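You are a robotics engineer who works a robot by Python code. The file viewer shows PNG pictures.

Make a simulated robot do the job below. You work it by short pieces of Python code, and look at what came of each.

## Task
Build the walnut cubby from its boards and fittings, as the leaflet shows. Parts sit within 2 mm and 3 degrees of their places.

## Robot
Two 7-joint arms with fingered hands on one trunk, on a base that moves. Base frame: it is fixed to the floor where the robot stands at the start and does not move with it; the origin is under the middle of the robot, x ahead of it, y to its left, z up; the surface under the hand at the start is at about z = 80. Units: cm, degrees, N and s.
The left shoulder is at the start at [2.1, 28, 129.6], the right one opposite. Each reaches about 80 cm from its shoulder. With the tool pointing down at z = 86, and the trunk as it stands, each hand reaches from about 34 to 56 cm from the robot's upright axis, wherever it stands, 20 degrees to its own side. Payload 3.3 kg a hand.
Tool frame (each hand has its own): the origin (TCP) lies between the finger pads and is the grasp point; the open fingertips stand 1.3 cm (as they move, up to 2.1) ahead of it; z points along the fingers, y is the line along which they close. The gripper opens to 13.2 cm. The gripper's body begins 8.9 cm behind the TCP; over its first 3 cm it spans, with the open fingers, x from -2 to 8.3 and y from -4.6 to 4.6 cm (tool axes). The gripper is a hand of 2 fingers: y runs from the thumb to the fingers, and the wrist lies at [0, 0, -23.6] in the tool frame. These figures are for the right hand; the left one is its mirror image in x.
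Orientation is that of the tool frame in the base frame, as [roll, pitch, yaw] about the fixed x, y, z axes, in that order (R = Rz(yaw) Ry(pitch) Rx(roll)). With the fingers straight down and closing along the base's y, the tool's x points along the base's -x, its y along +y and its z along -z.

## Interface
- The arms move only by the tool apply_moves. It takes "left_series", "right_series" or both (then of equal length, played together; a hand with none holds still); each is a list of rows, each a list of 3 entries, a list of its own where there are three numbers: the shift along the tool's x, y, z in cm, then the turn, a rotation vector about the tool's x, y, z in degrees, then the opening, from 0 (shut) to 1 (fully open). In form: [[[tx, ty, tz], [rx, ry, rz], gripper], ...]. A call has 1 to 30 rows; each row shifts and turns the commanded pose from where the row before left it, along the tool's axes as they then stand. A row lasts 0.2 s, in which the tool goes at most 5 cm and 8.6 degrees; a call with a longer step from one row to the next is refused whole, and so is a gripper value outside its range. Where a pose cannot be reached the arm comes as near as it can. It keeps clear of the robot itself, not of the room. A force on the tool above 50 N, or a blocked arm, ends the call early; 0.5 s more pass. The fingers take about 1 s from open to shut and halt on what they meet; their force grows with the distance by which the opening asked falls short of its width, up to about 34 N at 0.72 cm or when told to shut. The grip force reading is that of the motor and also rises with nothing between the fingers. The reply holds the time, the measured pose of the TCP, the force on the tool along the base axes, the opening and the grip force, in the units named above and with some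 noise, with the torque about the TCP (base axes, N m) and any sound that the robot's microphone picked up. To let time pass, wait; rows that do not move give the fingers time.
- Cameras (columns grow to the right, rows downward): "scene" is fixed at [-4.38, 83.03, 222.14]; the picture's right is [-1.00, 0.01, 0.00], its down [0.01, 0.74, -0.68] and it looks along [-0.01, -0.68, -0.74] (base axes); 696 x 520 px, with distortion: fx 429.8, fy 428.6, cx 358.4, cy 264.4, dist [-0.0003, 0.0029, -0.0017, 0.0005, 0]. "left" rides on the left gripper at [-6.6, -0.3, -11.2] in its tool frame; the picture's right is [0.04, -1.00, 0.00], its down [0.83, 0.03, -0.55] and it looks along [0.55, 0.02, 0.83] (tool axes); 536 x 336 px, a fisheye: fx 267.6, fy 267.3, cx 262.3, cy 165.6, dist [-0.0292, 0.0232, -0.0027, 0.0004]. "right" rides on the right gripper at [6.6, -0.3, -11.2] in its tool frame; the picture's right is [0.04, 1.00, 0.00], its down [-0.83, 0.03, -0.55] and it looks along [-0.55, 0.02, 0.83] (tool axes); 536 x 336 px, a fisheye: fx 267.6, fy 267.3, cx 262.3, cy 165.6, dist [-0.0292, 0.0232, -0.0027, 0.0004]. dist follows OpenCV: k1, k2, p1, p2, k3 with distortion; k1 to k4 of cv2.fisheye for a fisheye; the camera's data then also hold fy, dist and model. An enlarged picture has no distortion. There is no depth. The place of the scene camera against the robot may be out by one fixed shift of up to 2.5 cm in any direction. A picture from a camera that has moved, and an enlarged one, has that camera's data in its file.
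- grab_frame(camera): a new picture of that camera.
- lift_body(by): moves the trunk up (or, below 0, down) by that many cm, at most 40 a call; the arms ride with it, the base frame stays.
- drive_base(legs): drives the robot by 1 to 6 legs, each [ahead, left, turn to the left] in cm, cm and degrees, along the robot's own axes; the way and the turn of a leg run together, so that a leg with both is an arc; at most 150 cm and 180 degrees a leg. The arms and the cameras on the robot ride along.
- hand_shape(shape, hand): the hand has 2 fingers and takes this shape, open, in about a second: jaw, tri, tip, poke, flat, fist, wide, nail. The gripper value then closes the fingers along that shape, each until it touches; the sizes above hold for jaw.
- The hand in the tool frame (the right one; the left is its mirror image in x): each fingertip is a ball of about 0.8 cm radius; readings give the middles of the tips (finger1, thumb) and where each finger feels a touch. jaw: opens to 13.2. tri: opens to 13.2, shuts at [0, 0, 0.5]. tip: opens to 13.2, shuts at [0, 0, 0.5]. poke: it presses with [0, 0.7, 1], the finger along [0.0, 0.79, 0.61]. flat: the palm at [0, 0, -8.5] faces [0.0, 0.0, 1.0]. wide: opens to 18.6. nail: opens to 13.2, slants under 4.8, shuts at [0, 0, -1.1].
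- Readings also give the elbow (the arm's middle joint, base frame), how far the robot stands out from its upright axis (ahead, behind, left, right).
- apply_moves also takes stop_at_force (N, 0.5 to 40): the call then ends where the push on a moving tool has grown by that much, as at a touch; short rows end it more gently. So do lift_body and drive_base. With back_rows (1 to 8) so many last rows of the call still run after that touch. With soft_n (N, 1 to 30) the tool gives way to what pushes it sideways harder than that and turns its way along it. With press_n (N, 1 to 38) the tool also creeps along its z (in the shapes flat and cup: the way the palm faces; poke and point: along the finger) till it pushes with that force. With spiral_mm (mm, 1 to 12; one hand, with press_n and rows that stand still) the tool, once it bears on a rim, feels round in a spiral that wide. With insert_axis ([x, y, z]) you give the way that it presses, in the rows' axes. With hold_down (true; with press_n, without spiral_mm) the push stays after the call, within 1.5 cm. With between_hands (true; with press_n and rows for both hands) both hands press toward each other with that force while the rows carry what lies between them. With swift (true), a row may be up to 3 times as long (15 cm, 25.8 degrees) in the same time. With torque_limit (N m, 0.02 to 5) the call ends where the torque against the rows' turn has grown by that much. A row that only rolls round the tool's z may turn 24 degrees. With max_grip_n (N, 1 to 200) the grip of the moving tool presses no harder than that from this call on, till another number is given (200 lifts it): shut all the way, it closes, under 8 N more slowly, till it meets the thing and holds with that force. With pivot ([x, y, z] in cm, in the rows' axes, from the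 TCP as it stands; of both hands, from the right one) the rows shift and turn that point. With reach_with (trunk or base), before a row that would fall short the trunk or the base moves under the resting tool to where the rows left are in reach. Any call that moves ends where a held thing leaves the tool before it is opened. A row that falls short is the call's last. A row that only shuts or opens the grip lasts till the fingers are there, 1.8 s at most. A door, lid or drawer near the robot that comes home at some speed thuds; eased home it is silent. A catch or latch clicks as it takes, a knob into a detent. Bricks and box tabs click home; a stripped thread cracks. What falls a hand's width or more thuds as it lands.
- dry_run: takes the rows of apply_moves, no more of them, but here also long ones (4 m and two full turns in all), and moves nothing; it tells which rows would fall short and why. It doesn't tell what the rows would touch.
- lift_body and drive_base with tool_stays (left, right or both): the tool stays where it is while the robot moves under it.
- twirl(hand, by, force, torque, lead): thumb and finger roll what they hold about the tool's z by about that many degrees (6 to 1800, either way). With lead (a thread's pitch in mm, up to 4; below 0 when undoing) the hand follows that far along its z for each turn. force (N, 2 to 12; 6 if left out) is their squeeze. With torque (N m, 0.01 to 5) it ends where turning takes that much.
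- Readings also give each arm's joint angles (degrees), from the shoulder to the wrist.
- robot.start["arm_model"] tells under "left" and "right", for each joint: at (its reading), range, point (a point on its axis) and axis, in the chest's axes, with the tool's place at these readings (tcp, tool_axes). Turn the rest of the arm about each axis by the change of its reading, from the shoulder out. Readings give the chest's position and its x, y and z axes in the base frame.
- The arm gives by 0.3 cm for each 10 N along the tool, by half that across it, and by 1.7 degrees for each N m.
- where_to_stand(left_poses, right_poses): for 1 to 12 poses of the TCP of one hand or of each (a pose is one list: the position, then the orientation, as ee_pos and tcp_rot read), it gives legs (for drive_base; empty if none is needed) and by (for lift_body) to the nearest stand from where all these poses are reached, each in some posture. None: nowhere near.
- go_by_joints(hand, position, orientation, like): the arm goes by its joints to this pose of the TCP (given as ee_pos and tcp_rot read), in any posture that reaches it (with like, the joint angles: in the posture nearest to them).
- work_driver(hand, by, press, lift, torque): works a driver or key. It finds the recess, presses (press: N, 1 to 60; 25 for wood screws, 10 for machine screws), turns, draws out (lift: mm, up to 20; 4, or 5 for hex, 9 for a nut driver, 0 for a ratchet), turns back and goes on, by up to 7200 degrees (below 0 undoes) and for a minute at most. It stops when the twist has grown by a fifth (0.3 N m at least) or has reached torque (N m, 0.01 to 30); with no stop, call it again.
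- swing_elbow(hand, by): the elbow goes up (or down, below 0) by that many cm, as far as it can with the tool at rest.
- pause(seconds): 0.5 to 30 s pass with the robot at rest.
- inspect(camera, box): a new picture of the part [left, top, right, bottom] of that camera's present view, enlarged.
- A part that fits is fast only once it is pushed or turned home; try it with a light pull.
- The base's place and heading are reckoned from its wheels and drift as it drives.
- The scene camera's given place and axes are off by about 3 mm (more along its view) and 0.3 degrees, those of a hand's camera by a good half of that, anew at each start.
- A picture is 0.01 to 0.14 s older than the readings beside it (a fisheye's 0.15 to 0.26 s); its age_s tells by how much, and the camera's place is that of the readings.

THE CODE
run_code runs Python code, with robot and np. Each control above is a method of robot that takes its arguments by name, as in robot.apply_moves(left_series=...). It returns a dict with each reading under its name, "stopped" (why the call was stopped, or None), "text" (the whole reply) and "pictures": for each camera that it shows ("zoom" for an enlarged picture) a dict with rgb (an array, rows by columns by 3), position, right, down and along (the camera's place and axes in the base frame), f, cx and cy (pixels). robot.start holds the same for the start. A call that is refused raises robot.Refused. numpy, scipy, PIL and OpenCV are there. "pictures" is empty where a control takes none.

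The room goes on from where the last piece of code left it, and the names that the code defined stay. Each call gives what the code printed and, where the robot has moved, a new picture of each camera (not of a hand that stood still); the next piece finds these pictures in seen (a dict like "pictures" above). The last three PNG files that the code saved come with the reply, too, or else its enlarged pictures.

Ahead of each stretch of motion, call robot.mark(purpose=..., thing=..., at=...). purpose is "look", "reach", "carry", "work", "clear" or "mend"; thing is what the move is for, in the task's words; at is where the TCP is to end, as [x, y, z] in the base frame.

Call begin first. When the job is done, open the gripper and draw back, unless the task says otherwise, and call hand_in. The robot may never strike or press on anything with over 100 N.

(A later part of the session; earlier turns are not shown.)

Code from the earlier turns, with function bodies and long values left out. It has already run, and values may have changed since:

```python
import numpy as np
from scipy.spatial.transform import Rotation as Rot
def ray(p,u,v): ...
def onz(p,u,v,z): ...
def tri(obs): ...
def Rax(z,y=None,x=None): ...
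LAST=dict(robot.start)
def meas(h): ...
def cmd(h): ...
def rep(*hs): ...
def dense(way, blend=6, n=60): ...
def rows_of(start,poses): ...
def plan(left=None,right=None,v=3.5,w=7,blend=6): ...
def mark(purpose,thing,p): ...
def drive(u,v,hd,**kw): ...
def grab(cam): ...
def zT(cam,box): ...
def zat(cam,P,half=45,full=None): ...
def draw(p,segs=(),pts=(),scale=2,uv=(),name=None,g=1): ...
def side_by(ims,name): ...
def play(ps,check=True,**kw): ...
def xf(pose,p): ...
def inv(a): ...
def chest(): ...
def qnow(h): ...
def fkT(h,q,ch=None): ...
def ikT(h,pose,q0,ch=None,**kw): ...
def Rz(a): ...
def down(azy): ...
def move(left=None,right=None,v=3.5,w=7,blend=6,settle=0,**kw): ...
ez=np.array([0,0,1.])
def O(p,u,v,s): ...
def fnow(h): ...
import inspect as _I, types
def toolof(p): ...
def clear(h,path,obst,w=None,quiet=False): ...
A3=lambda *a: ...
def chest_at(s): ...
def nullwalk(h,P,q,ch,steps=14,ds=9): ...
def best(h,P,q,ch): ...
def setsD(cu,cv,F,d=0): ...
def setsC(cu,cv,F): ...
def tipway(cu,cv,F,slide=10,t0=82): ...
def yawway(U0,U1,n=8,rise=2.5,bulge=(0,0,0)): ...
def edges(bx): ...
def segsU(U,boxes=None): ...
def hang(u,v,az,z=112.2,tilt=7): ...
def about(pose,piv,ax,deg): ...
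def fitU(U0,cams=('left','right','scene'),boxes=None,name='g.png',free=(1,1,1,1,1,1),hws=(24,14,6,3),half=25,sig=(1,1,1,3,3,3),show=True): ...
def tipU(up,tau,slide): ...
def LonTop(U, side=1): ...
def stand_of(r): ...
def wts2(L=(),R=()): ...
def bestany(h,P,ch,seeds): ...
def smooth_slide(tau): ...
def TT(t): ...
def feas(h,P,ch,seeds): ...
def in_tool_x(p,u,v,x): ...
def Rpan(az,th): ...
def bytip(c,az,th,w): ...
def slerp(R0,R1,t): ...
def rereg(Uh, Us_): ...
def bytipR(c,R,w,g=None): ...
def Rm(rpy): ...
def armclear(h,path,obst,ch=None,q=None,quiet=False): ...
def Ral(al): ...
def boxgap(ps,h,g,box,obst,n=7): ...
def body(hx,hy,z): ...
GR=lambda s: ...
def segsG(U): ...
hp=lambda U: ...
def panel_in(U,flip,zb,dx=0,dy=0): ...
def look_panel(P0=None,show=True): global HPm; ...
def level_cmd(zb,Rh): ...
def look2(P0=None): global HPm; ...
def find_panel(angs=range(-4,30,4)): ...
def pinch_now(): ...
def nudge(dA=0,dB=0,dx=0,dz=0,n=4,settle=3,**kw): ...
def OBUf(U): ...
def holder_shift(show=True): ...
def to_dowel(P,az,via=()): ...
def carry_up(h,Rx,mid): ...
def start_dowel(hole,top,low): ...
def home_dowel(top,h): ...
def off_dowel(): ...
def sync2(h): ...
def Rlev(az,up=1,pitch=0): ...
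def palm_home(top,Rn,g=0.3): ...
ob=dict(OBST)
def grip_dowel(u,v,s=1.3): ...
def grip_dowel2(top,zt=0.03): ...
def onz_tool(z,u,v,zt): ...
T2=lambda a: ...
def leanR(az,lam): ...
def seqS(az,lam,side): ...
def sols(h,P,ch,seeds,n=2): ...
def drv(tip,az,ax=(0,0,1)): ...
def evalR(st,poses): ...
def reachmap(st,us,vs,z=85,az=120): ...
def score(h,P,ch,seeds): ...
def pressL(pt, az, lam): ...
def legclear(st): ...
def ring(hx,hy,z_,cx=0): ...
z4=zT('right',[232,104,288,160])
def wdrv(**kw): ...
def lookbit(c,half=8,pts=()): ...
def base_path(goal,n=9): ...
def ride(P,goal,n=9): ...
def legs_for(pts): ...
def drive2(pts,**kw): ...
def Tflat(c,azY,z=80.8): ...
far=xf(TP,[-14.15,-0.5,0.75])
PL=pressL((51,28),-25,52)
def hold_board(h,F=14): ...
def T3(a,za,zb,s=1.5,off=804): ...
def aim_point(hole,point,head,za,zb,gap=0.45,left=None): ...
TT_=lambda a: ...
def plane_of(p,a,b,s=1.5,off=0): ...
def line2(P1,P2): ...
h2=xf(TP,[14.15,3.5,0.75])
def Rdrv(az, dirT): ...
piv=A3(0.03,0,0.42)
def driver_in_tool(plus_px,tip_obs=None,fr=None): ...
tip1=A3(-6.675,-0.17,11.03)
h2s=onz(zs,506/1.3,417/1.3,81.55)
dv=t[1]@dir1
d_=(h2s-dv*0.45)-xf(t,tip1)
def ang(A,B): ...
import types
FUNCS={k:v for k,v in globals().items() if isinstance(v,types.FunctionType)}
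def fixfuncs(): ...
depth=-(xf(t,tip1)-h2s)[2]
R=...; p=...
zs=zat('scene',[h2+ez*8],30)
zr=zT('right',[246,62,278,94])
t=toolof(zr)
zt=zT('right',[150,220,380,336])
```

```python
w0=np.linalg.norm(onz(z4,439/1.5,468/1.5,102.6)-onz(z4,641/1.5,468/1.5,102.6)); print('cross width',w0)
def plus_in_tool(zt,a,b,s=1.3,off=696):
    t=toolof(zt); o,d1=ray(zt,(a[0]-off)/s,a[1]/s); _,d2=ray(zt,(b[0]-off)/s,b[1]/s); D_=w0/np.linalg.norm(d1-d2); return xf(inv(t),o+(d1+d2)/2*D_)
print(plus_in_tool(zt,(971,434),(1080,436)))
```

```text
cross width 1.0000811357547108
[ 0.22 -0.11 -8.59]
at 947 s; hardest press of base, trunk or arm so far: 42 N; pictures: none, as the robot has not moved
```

```python
p,R=cmd('right'); p=p+R[:,0]*0.1
play({'right':[(p,R,0.0)]*3},check=False,max_grip_n=2); print(LAST['right_grip_force'],fnow('right'))
r=move(right=[(p-ez*1.0,R,0.0)],v=0.2,stop_at_force=7.5); print(toolof(grab('right'))[0],fnow('right'),LAST['right_grip_force'],LAST.get('right_touch'))
zr=zT('right',[246,62,278,94]); t=toolof(zr); zt=zT('right',[150,220,380,336])
side_by([draw(zr,scale=1.3,pts=[xf(t,[0,0,t[0][2]-81.55])]),draw(zt,scale=1.3,segs=[(xf(t,[x_,-2,-9.1]),xf(t,[x_,2,-9.1])) for x_ in(0,2.05)]+[(xf(t,[-1,0,-9.1]),xf(t,[2,0,-9.1]))])],'a.png')
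```

```text
>> hardest press of base, trunk or arm so far: 42 N
1.7 [0.02 0.71 0.3 ]
>> hardest press of base, trunk or arm so far: 42 N
>> stopped in row 6 (right hand): the force on the tool changed by as much as was asked; the commanded pose now lies on the row's line, as far along as the tool got
[58.77 12.36 93.46] [0.13 0.62 0.1 ] 1.9 [[0.03, 2.09, 0.52], [-0.02, -2.07, 0.41]]
at 950 s; hardest press of base, trunk or arm so far: 42 N; pictures: scene, right, a.png
```

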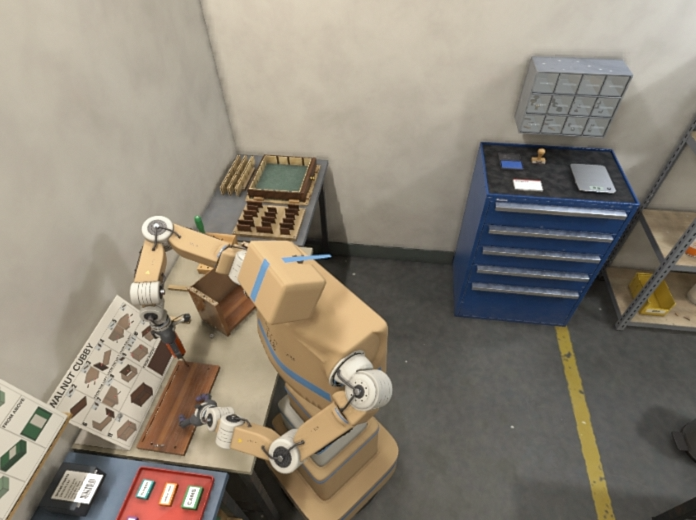

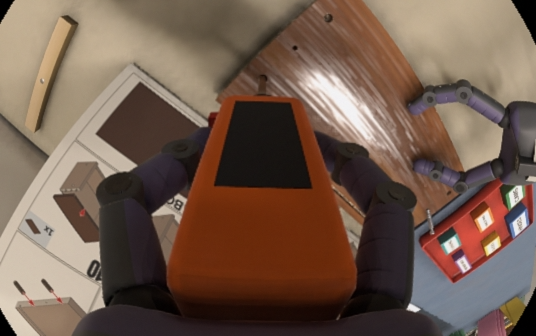

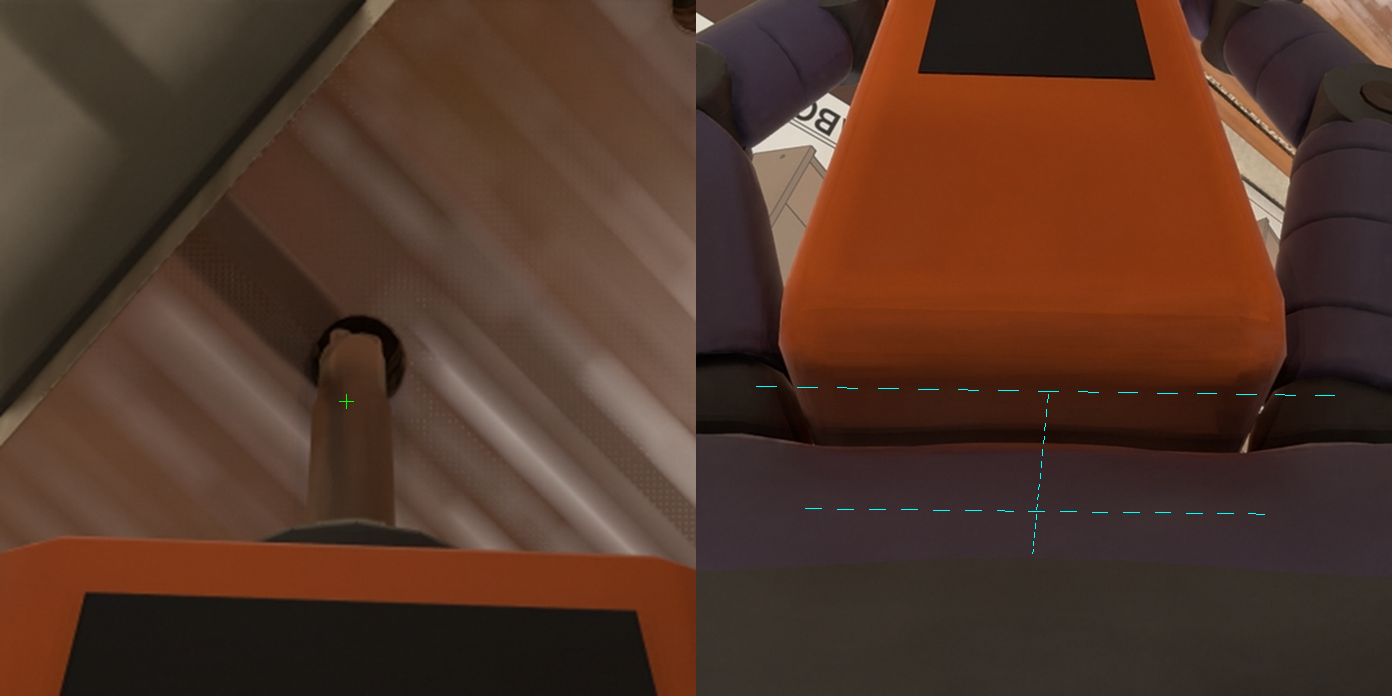

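```python
p,R=cmd('right'); q=p-ez*0.17
play({'right':[(q,R,0.0)]*2},check=False); print(fnow('right'))
play({'right':[(q,R,0.0)]*4},check=False,max_grip_n=200); print(toolof(grab('right'))[0],fnow('right'),LAST['right_grip_force'],LAST.get('right_touch'))
# plan the left hand's pinch on the leaning bolt
zs1=zat('scene',[far+[0.5,0.7,1.5]],7); zr1=zat('right',[far+[0.5,0.7,1.5]],14); zl1=zat('left',[far-ez*0.3,far+ez*4],16)
side_by([draw(zs1,scale=1.2),draw(zr1,scale=1.1),draw(zl1,scale=1.0)],'a.png')
```

```text
>> hardest press of base, trunk or arm so far: 42 N
[0.64 0.58 3.1 ]
>> hardest press of base, trunk or arm so far: 42 N
[58.7  12.29 93.41] [ 1.   -0.79  1.7 ] 34.3 [[-0.05, 2.24, 0.5], [-0.04, -2.04, 0.4]]
at 952 s; hardest press of base, trunk or arm so far: 42 N; pictures: scene, a.png
```

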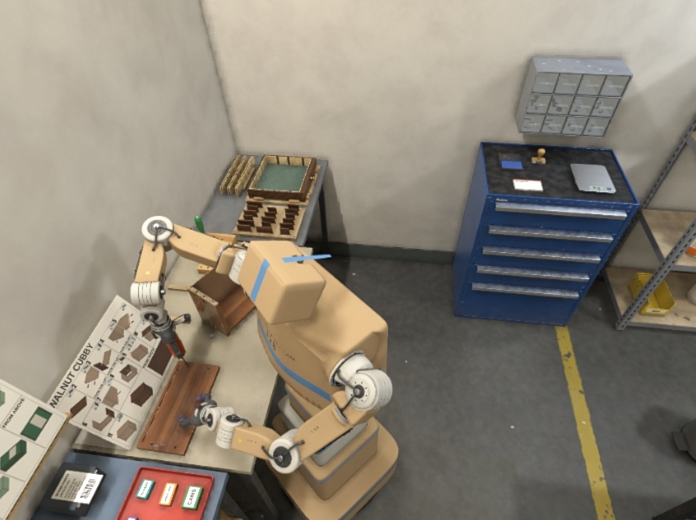

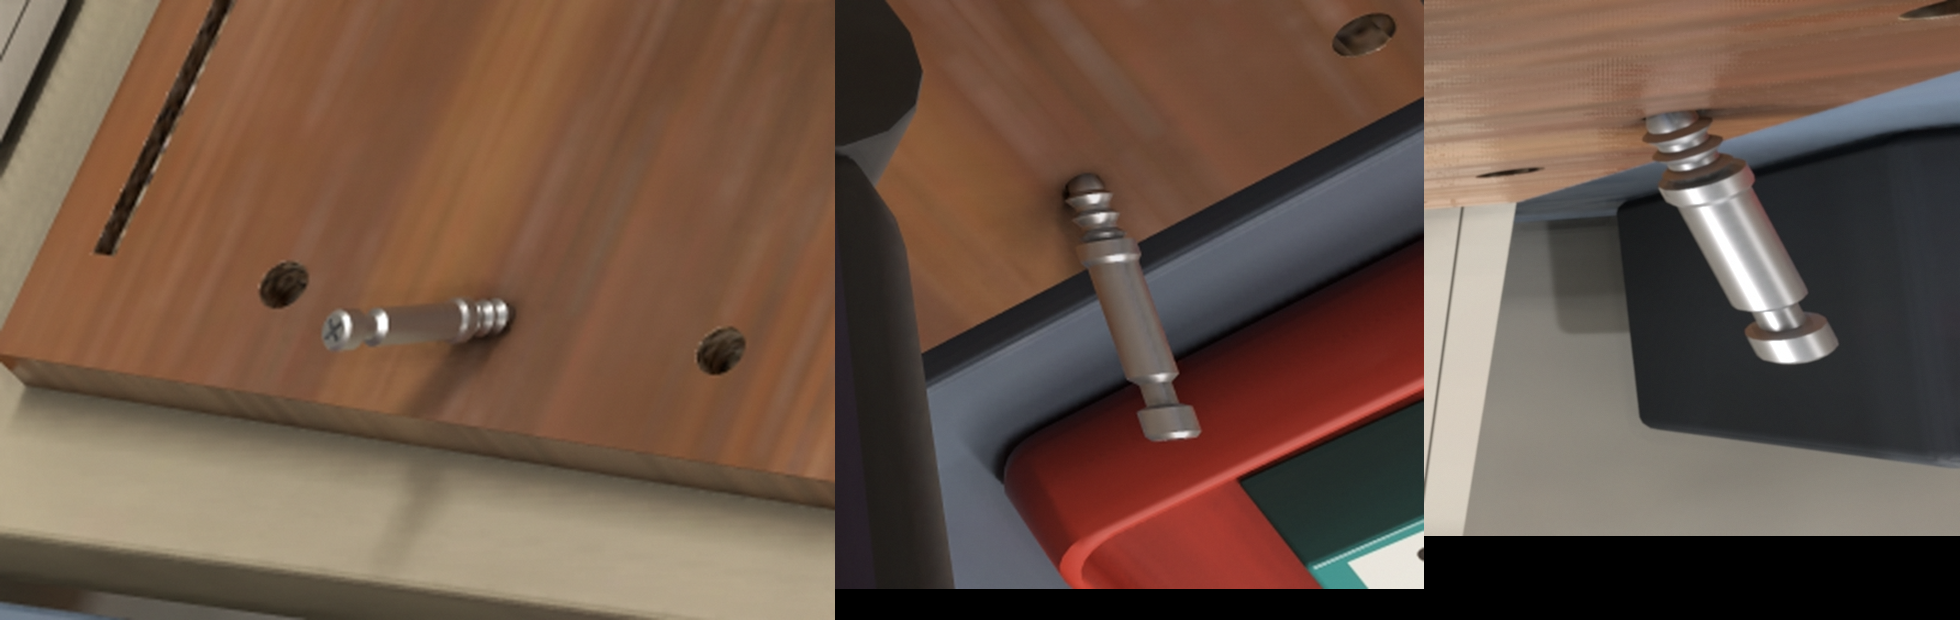

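```python
ft,e=tri([O(zs1,500,316,1.2),O(zr1,1086-835,187,1.1),O(zl1,1673-1424,122,1)]); hd,e2=tri([O(zs1,333,330,1.2),O(zr1,1170-835,436,1.1),O(zl1,1795-1424,347,1)])
bb=(hd-ft)/np.linalg.norm(hd-ft); print(ft,e,hd,e2,bb,np.linalg.norm(hd-ft),np.degrees(np.arccos(bb[2])))
gp=ft+bb*1.95
def Lpinch(az,pit,b):
    z=Rz(az)@A3(np.cos(np.radians(pit)),0,-np.sin(np.radians(pit))); y=np.cross(z,b); y/=np.linalg.norm(y); return Rax(z,y=y)
pl,Rl=cmd('left'); print(Rl[:,1])
ob2={k:v for k,v in ob.items() if k!='driver'}
for az,pit in[(0,40),(-10,40),(0,34),(10,34),(-20,40)]:
    Rg=Lpinch(az,pit,bb); Pg=gp-Rg[:,2]*0.5; Ru=Lpinch(az+6,31,ez); Pu=ft+ez*1.95-Ru[:,2]*0.5
    ps=plan(left=[(pl+ez*2.5,Rl,0.4),(Pg-Rg[:,2]*4+ez*0.5,Rg,0.2),(Pg,Rg,0.17),(Pu,Ru,0.05)],v=2,blend=1)
    print(az,pit,'y',Rg[:,1].round(2),'b in tool',(Rg.T@bb).round(2)); clear('left',ps['left'][2:],ob2); armclear('left',ps['left'][::2],ob2)
    print('   ',robot.dry_run(left_series=rows_of(cmd('left'),ps['left'][:30]))['text'].split('\n')[0][:200])
```

```text
[55.34 40.64 81.61] [0.07, 0.063, 0.087] [56.64 42.08 84.49] [0.08, 0.088, 0.111] [0.38 0.41 0.83] 3.467690701747074 34.00140599291621
[-0.42 -0.91 -0.  ]
0 40 y [ 0.28 -0.9   0.33] b in tool [ 0.97  0.   -0.25]
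left {'table': (1.9, 9, [-0.0, -1.8, 0.5]), 'top': (0.5, 9, [-0.0, -1.8, 0.5])}
left arm {}
    every row is in reach
-10 40 y [ 0.16 -0.91  0.38] b in tool [ 0.95  0.   -0.31]
left {'table': (1.7, 9, [-0.0, -1.9, 0.5]), 'top': (0.4, 9, [-0.0, -1.9, 0.5])}
left arm {}
    every row is in reach
0 34 y [ 0.23 -0.91  0.35] b in tool [ 0.99 -0.   -0.15]
left {'table': (1.8, 9, [-0.0, -1.8, 0.5]), 'top': (0.5, 9, [-0.0, -1.8, 0.5])}
left arm {}
    every row is in reach
10 34 y [ 0.35 -0.89  0.29] b in tool [ 1.  -0.  -0.1]
left {'table': (2.0, 9, [-0.0, -1.7, 0.5]), 'top': (0.6, 9, [-0.0, -1.7, 0.5])}
left arm {}
    every row is in reach
-20 40 y [ 0.05 -0.9   0.43] b in tool [ 0.93  0.   -0.37]
left {'table': (1.7, 9, [-0.0, -1.8, 0.5]), 'top': (0.4, 9, [-0.0, -1.8, 0.5])}
left arm {}
    left hand would fall short: row 12 (row 12: the arm would meet the robot's body; short by 0.6 cm and 2.0 degrees; another posture of the arm reaches the last pose; with reach_with the robot looks for
at 952 s; hardest press of base, trunk or arm so far: 42 N; pictures: scene
```

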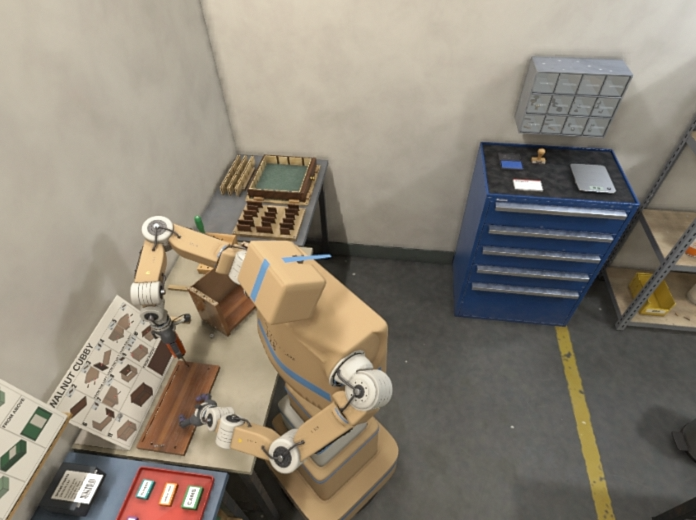

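```python
Rg=Lpinch(-3,43,bb); Pg=gp-Rg[:,2]*0.5; Ru=Lpinch(2,30,ez); Pu=ft+ez*1.95-Ru[:,2]*0.5
ps=plan(left=[(pl+ez*2.5,Rl,0.4),(Pg-Rg[:,2]*4+ez*0.5,Rg,0.2),(Pg,Rg,0.17),(Pu,Ru,0.05)],v=2,blend=1)
tx=robot.dry_run(left_series=rows_of(cmd('left'),ps['left'][:30]))['text'].split('\n')[0]; print(tx[:150])
if 'every row' not in tx: Rg=Lpinch(0,40,bb); Pg=gp-Rg[:,2]*0.5
TIP=A3(0.28,0.0,12.6); p,R=cmd('right'); Rv=down(130)
mark('mend','cam bolt',Pg)
r=move(right=[(p+ez*2.5,R)],v=1.2)
p,R=cmd('right')
ps=plan(left=[(pl+ez*1.2,Rl,0.45),(pl+ez*3+[-0.5,2,0],Rl,0.4),(Pg-Rg[:,2]*4.5+ez*0.5,Rg,0.21),(Pg-Rg[:,2]*2.0,Rg,0.2)],right=[(p+ez*5+[0.5,2,0],R),(A3(59,30,89.5)-Rv@TIP,Rv),(A3(56.5,38.5,89)-Rv@TIP,Rv)],v=2.5,blend=1.5)
for h_ in ps: ps[h_]+=[ps[h_][-1]]*3
clear('left',ps['left'][2:],ob2); play(ps); rep('left'); rep('right')
def look3(c,hs=(7,14,26),pts=()):
    zs_=zat('scene',[c],hs[0]); zr_=zat('right',[c],hs[1]); zl_=zat('left',[c],hs[2])
    side_by([draw(zs_,scale=1.0,pts=pts),draw(zr_,scale=1.2,pts=pts),draw(zl_,scale=1.2,pts=pts)],'a.png'); return zs_,zr_,zl_
zs1,zr1,zl1=look3(gp,(8,22,45),[ft,hd,gp]); print([z_['rgb'].shape for z_ in(zs1,zr1,zl1)])
```

```text
every row is in reach
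>> hardest press of base, trunk or arm so far: 42 N
left {'table': (3.0, 15, [-0.0, -2.1, 0.5]), 'top': (1.7, 12, [-0.0, -2.1, 0.5])}
>> hardest press of base, trunk or arm so far: 42 N
L p [54.42 41.53 85.41] z [0.734, -0.046, -0.678] y [0.256, -0.905, 0.339] | lag [ 0.17 -0.01  0.47] [-0.3 -0.3 -0.4] | F [-0.2 -0.2  0.5] M [-0.02  0.02  0.02] open 2.58 grip 0.1 q [ 51 -13 -59  52 -29 -34 -18]
t 957.8 stand [  9.29  13.35  49.1  122.35] stopped None
R p [ 56.62  38.6  101.55] z [0.0, 0.002, -1.0] y [-0.645, 0.764, 0.002] | lag [-0.09 -0.08 -0.05] [ 0.1 -0.   0.2] | F [-0.6 -0.7 -2.6] M [ 0.   -0.04  0.03] open 3.64 grip 34.2 q [ 116    5 -126   59  -74   38   60]
t 957.8 stand [  9.29  13.35  49.1  122.35] stopped None
[(517, 696, 3), (536, 536, 3), (536, 536, 3)]
at 958 s; hardest press of base, trunk or arm so far: 42 N; pictures: scene, right, left, a.png
```

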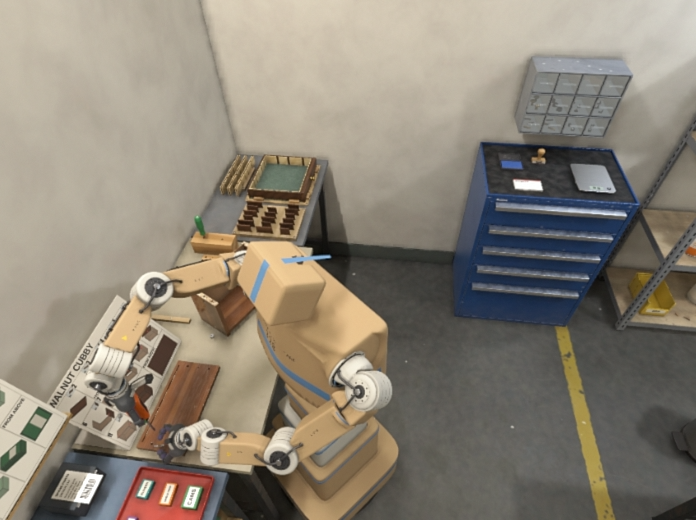

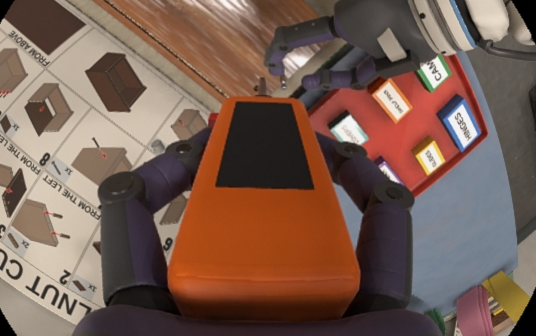

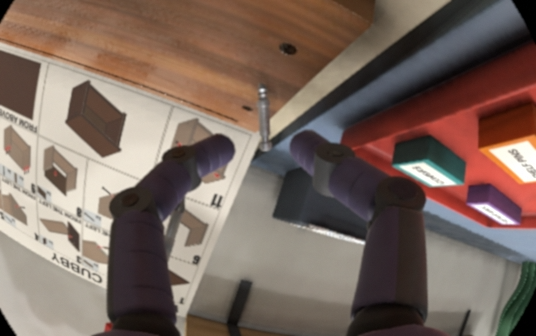

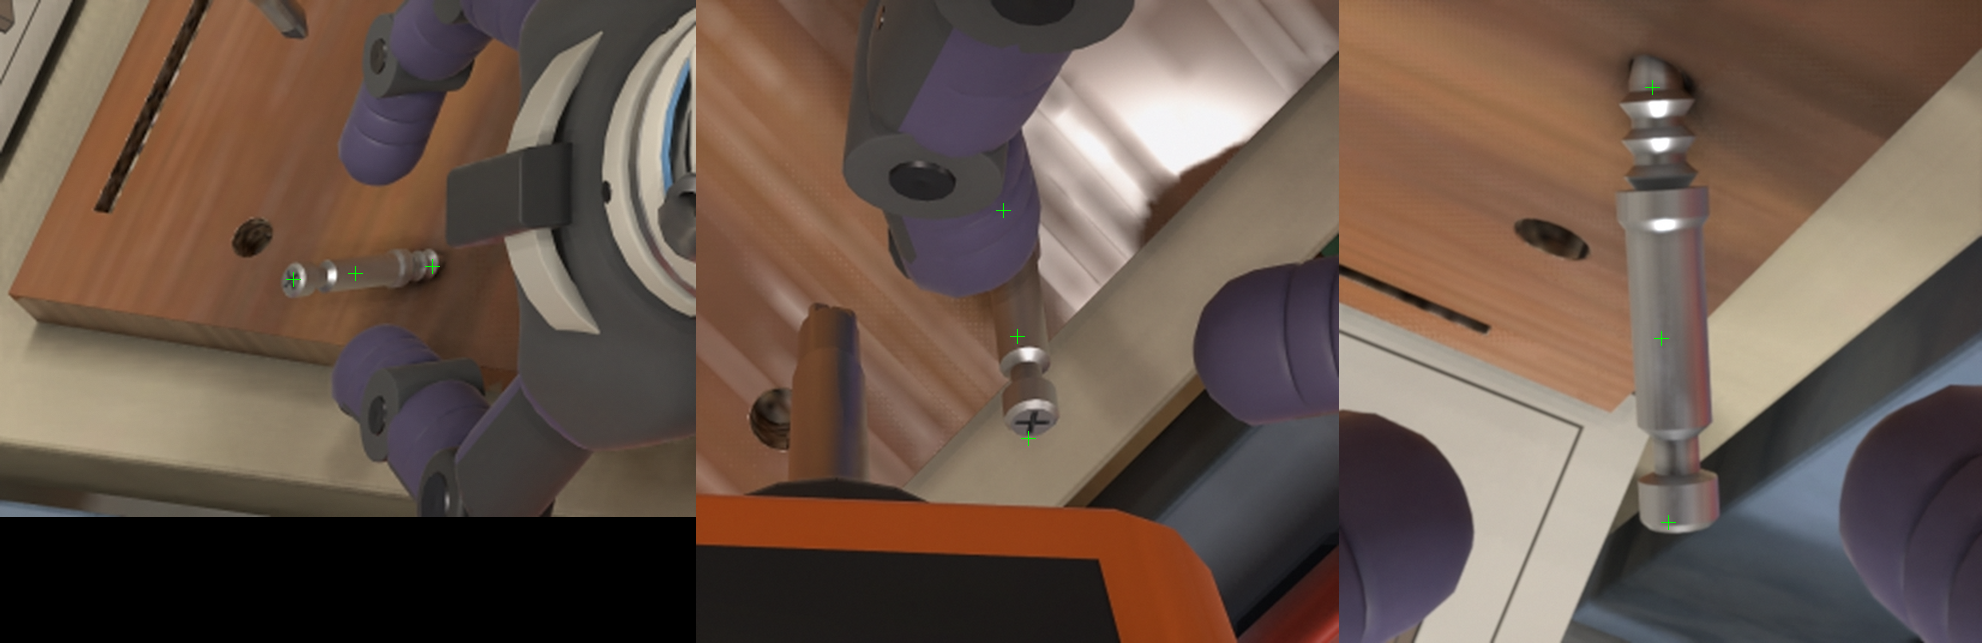

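```python
t=toolof(zl1); g_t=xf(inv(t),gp)+[0,-0.07,0]; print(g_t)
p,R=cmd('left'); q=p+R@(g_t-[0,0,0.5])
move(left=[(q,R,0.15)],v=0.6,settle=3); rep('left'); t=toolof(grab('left')); print(xf(inv(t),gp),LAST['left_fingertips'])
bl=[xf(t,x) for x in LAST['left_fingertips']]
zs1,zr1,zl1=look3(gp,(8,22,45),[gp,xf(t,[0,0,0.5])]+bl)
```

```text
[-0.5  -0.33  2.65]
>> hardest press of base, trunk or arm so far: 42 N
>> stopped in row 4 (left hand): the arm was blocked (arm near the robot's body); the commanded pose is now the measured one
L p [54.52 41.58 85.06] z [0.734, -0.046, -0.678] y [0.256, -0.905, 0.339] | lag [0. 0. 0.] [0. 0. 0.] | F [0.8 0.1 0. ] M [-0.01 -0.01  0.03] open 2.25 grip 0.0 q [ 51 -13 -59  50 -28 -33 -19]
t 958.9 stand [  9.29  13.35  49.1  122.35] stopped stopped in row 4 (left hand): the arm was blocked (arm near the robot's body); the commanded pose is now the measured one
[-0.41 -0.22  2.24] [[-0.02, 1.88, 0.46], [-0.03, -1.94, 0.46]]
at 959 s; hardest press of base, trunk or arm so far: 42 N; pictures: scene, left, a.png
```

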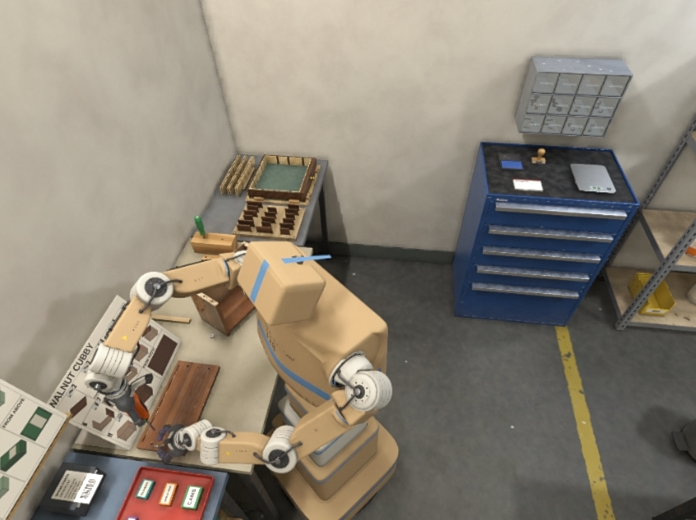

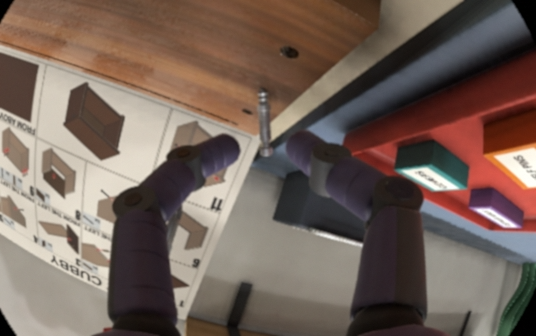

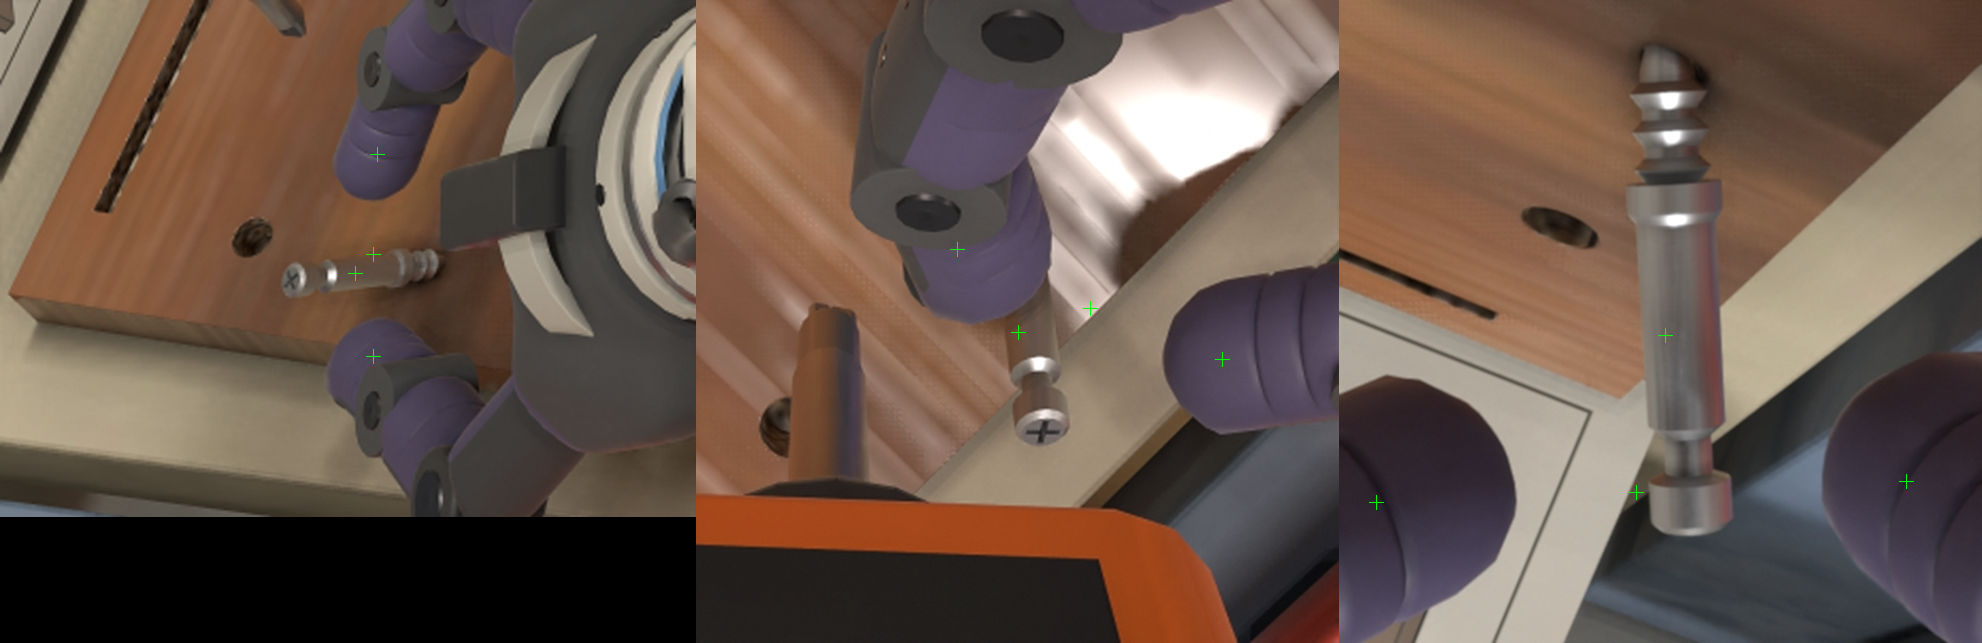

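```python
ch=chest(); P_=meas('left')
for q_ in sorted(nullwalk('left',P_,qnow('left'),ch,steps=8,ds=10),key=lambda q:q[2]):
    (tp,tR),pts=fkT('left',q_,ch); print(np.round(q_).astype(int),'elbow',pts[3].round(1),xf(inv(ch),pts[3]).round(1))
print(LAST['left_elbow'])
```

```text
[  74  -14 -109   50  -21  -12   34] elbow [ 14.   47.5 113.4] [27.9 18.6 -8.3]
[  71  -13 -103   49  -23  -14   28] elbow [ 13.6  47.6 112.4] [27.7 18.9 -9.3]
[ 69 -13 -96  49 -25 -16  21] elbow [ 13.2  47.5 111.4] [ 27.4  19.1 -10.3]
[ 66 -12 -90  48 -26 -19  14] elbow [ 12.9  47.3 110.4] [ 27.1  19.3 -11.3]
[ 63 -12 -84  48 -28 -21   8] elbow [ 12.5  47.  109.5] [ 26.6  19.4 -12.3]
[ 60 -12 -77  48 -28 -24   1] elbow [ 12.2  46.6 108.5] [ 26.1  19.4 -13.3]
[ 57 -13 -71  48 -29 -26  -6] elbow [ 11.9  46.1 107.6] [ 25.5  19.3 -14.2]
[ 54 -13 -65  48 -29 -29 -12] elbow [ 11.6  45.5 106.7] [ 24.9  19.1 -15.1]
[ 51 -13 -59  50 -28 -33 -19] elbow [ 11.   44.9 105.6] [ 24.2  19.1 -16.2]
[ 49 -15 -53  48 -27 -35 -26] elbow [ 11.1  44.  105.1] [ 23.5  18.5 -16.8]
[ 46 -16 -48  49 -26 -37 -33] elbow [ 10.9  43.  104.4] [ 22.7  18.  -17.5]
[ 43 -18 -42  49 -24 -40 -41] elbow [ 10.8  42.  103.8] [ 21.8  17.4 -18.1]
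[ 41 -20 -37  50 -22 -42 -48] elbow [ 10.7  40.9 103.2] [ 21.   16.8 -18.6]
[ 39 -22 -32  50 -19 -44 -56] elbow [ 10.7  39.8 102.9] [ 20.1  16.  -19. ]
[16.71, 42.81, 105.67]
at 959 s; hardest press of base, trunk or arm so far: 42 N; pictures: none, as the robot has not moved
```

```python
qL=qnow('left'); qR=qnow('right')
for st in [(9.3,13.35,49.1,122.35),(10.2,16.5,47,122.35),(10.2,16,45,122.35),(10.3,15,44,122.35),(10.2,17,44,122.35),(10.2,16,45,118)]:
    ch=chest_at(st); o=[]
    for P_ in((Pg,Rg),(Pu,Ru),PL):
        q_,e,_=ikT('left',P_,qL,ch,iters=30); o.append((np.round(q_[:4]).astype(int).tolist(),round(e,1)))
    q_,e,m_,g=best('right',(far+ez*16,down(130)),qR,ch)
    print(st,'leg',legclear(st),'L',o,'R',np.round(q_).astype(int),round(m_),round(g))
```

```text
(9.3, 13.35, 49.1, 122.35) leg 4.7 L [([57, -21, -63, 30], np.float64(0.0)), ([49, -10, -79, 51], np.float64(0.0)), ([50, -11, -78, 57], np.float64(0.0))] R [ 109   -3 -132   46  -70   42   59] 14 13
(10.2, 16.5, 47, 122.35) leg 1.7 L [([52, -14, -67, 48], np.float64(0.0)), ([46, -7, -81, 61], np.float64(0.0)), ([47, -9, -79, 65], np.float64(0.0))] R [ 113    2 -128   63  -66   36   67] 18 13
(10.2, 16, 45, 122.35) leg 1.9 L [([51, -11, -66, 52], np.float64(0.0)), ([45, -4, -81, 64], np.float64(0.0)), ([47, -7, -79, 68], np.float64(0.0))] R [ 112   -3 -131   55  -65   41   65] 16 12
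(10.3, 15, 44, 122.35) leg 2.5 L [([51, -8, -65, 54], np.float64(0.0)), ([46, -2, -80, 65], np.float64(0.0)), ([47, -4, -78, 70], np.float64(0.0))] R [ 109   -9 -134   44  -67   46   60] 13 11
(10.2, 17, 44, 122.35) leg 1.1 L [([50, -10, -66, 55], np.float64(0.0)), ([45, -4, -82, 65], np.float64(0.0)), ([46, -6, -79, 69], np.float64(0.0))] R [ 112   -3 -130   57  -65   39   65] 17 12
(10.2, 16, 45, 118) leg 1.9 L [([54, -9, -63, 60], np.float64(0.0)), ([49, -2, -79, 73], np.float64(0.0)), ([50, -5, -76, 76], np.float64(0.0))] R [ 116   -5 -132   52  -70   47   61] 14 11
at 959 s; hardest press of base, trunk or arm so far: 42 N; pictures: none, as the robot has not moved
```

```python
r=drive(10.3,15,44,tool_stays='both'); rep('left'); rep('right')
t=toolof(grab('left')); zs1,zr1,zl1=look3(gp,(8,22,45),[ft,hd,gp])
```

```text
>> hardest press of base, trunk or arm so far: 42 N
L p [54.64 41.51 85.  ] z [0.732, -0.051, -0.679] y [0.252, -0.907, 0.339] | lag [0. 0. 0.] [0. 0. 0.] | F [-0.1 -0.6  0.5] M [ 0.03 -0.01  0.  ] open 2.3 grip 0.0 q [ 46  -5 -59  66 -27 -42 -14]
t 960.3 stand [ 10.04  15.37  43.7  122.51] stopped None
R p [ 56.76  38.73 101.62] z [-0.001, 0.001, -1.0] y [-0.64, 0.768, 0.002] | lag [0. 0. 0.] [0. 0. 0.] | F [-0.7  0.1 -2.1] M [0.01 0.   0.01] open 3.64 grip 34.0 q [ 116   -2 -127   55  -74   41   58]
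t 960.3 stand [ 10.04  15.37  43.7  122.51] stopped None
at 960 s; hardest press of base, trunk or arm so far: 42 N; pictures: scene, a.png
```

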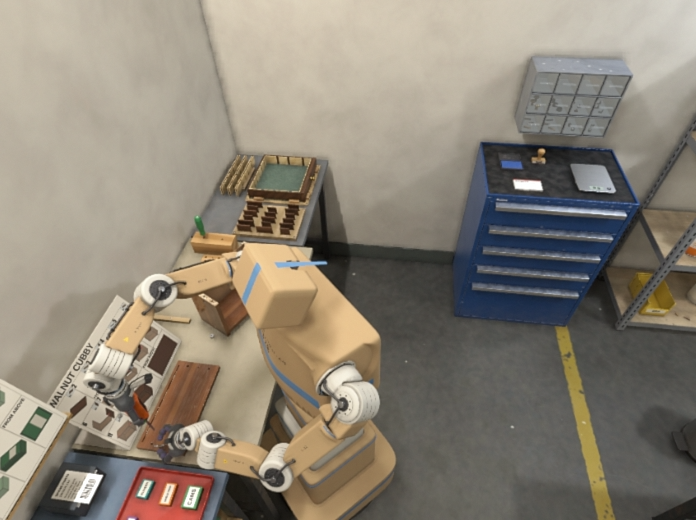

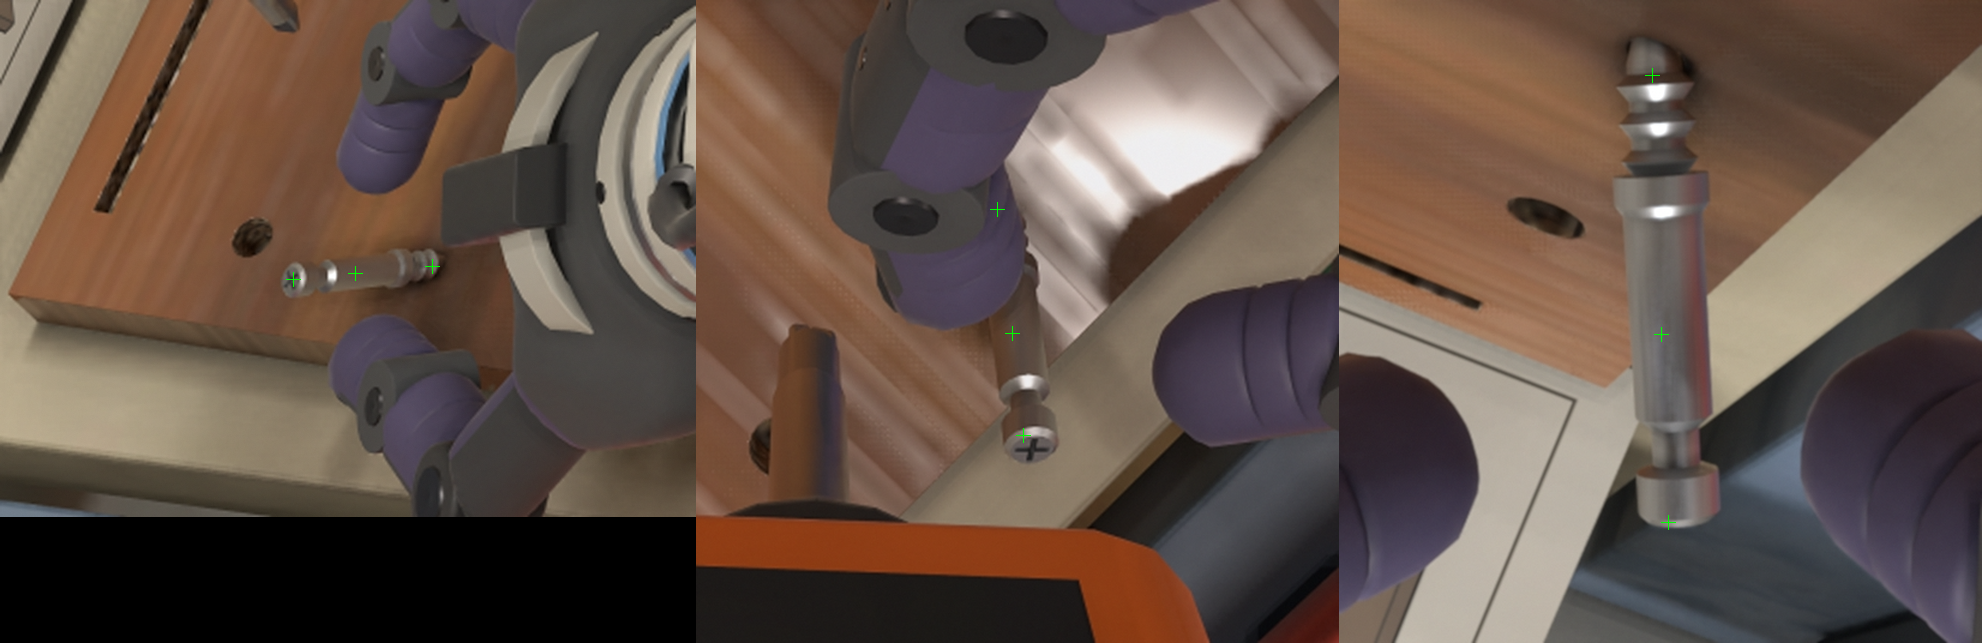

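```python
t=toolof(zl1); o,d1=ray(zl1,(1657-1339)/1.2,62/1.2); _,d2=ray(zl1,(1678-1339)/1.2,516/1.2)
s_=np.linalg.lstsq(np.c_[-d1,d2],hd-ft,rcond=None)[0]; gL=o+d1*s_[0]+bb*1.95; print(xf(inv(t),gL),xf(inv(t),gp))
g_t=(xf(inv(t),gL)+xf(inv(t),gp))/2; g_t[1]=xf(inv(t),gL)[1]; GP=xf(t,g_t)
p,R=cmd('left'); q=p+R@(g_t-[0,0,0.5])
move(left=[(q,R,0.14)],v=0.6,settle=3); rep('left'); t=toolof(grab('left')); print(xf(inv(t),GP),LAST['left_fingertips'])
bl=[xf(t,x) for x in LAST['left_fingertips']]
zs1,zr1,zl1=look3(gp,(8,22,45),[xf(t,[0,0,0.5])]+bl)
```

```text
[-0.45 -0.46  1.93] [-0.31 -0.42  2.07]
>> hardest press of base, trunk or arm so far: 42 N
L p [55.27 41.62 83.63] z [0.733, -0.049, -0.678] y [0.253, -0.906, 0.338] | lag [-0.11 -0.06  0.05] [ 0.1 -0.1  0.1] | F [ 0.3 -0.1 -0.8] M [-0.02 -0.   -0.01] open 1.87 grip 0.0 q [ 46  -7 -60  60 -25 -38 -17]
t 962.0 stand [ 10.04  15.36  43.8  122.51] stopped None
[-0.07  0.03  0.46] [[-0.05, 1.68, 0.51], [0.02, -1.69, 0.49]]
at 962 s; hardest press of base, trunk or arm so far: 42 N; pictures: scene, left, a.png
```

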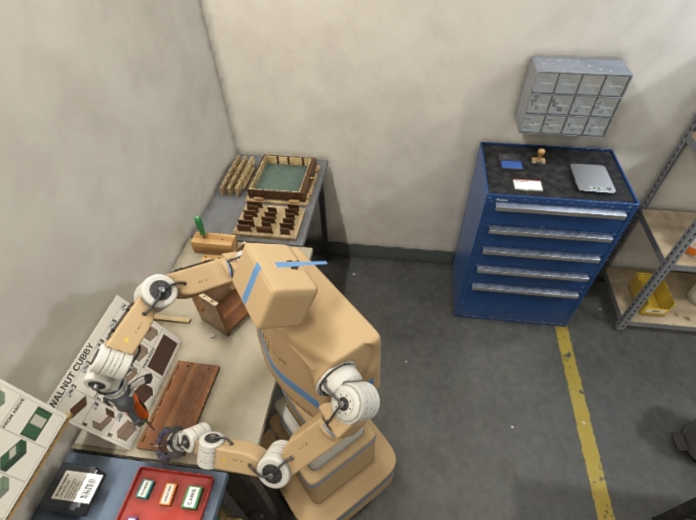

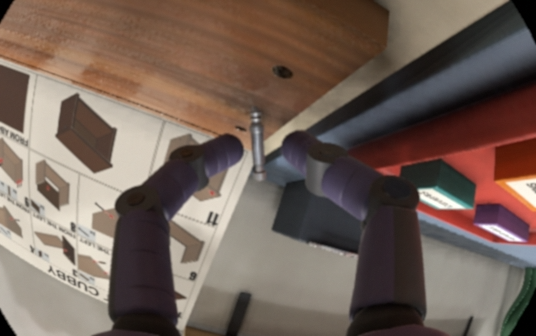

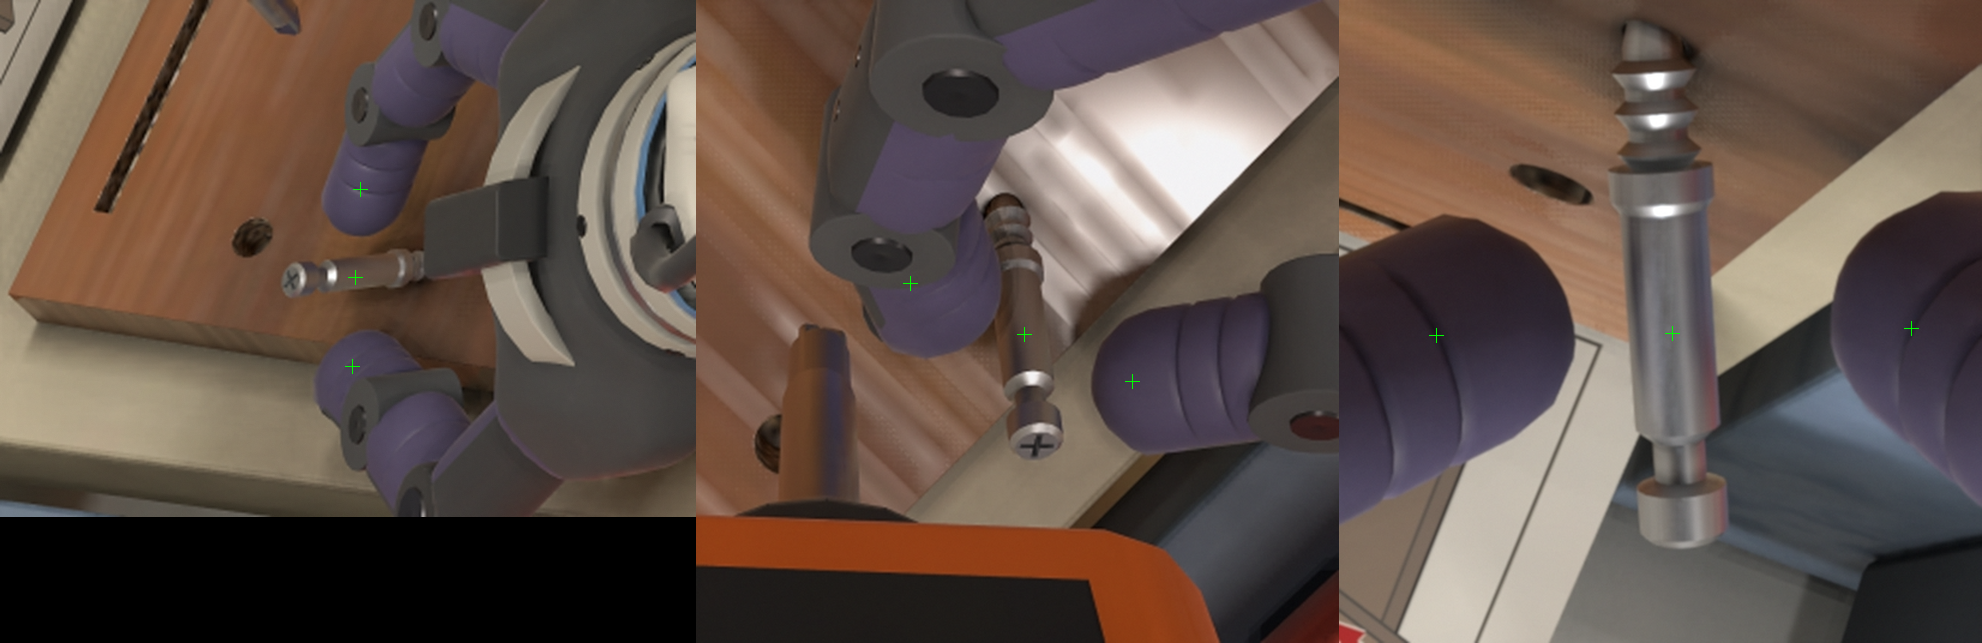

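```python
p,R=cmd('left'); q=p+R[:,1]*0.2
play({'left':[(q,R,0.13),(q,R,0.12),(q,R,0.12)]},check=False); play({'left':[(q,R,0.0)]*3},check=False,max_grip_n=7); rep('left'); print(LAST.get('left_touch'))
zs1,zr1,zl1=look3(gp,(8,22,45))
```

```text
>> hardest press of base, trunk or arm so far: 42 N
>> hardest press of base, trunk or arm so far: 42 N
L p [55.32 41.61 83.6 ] z [0.732, -0.051, -0.679] y [0.252, -0.906, 0.34] | lag [-0.12  0.1  -0.04] [-0.1 -0.   0. ] | F [-1.1  0.1 -0.1] M [0.   0.   0.02] open 0.2 grip 6.8 q [ 46  -7 -60  60 -25 -38 -16]
t 964.1 stand [ 10.04  15.36  43.8  122.51] stopped None
[[0.03, 0.39, 0.71], [0.13, -0.16, 0.75]]
at 964 s; hardest press of base, trunk or arm so far: 42 N; pictures: scene, left, a.png
```

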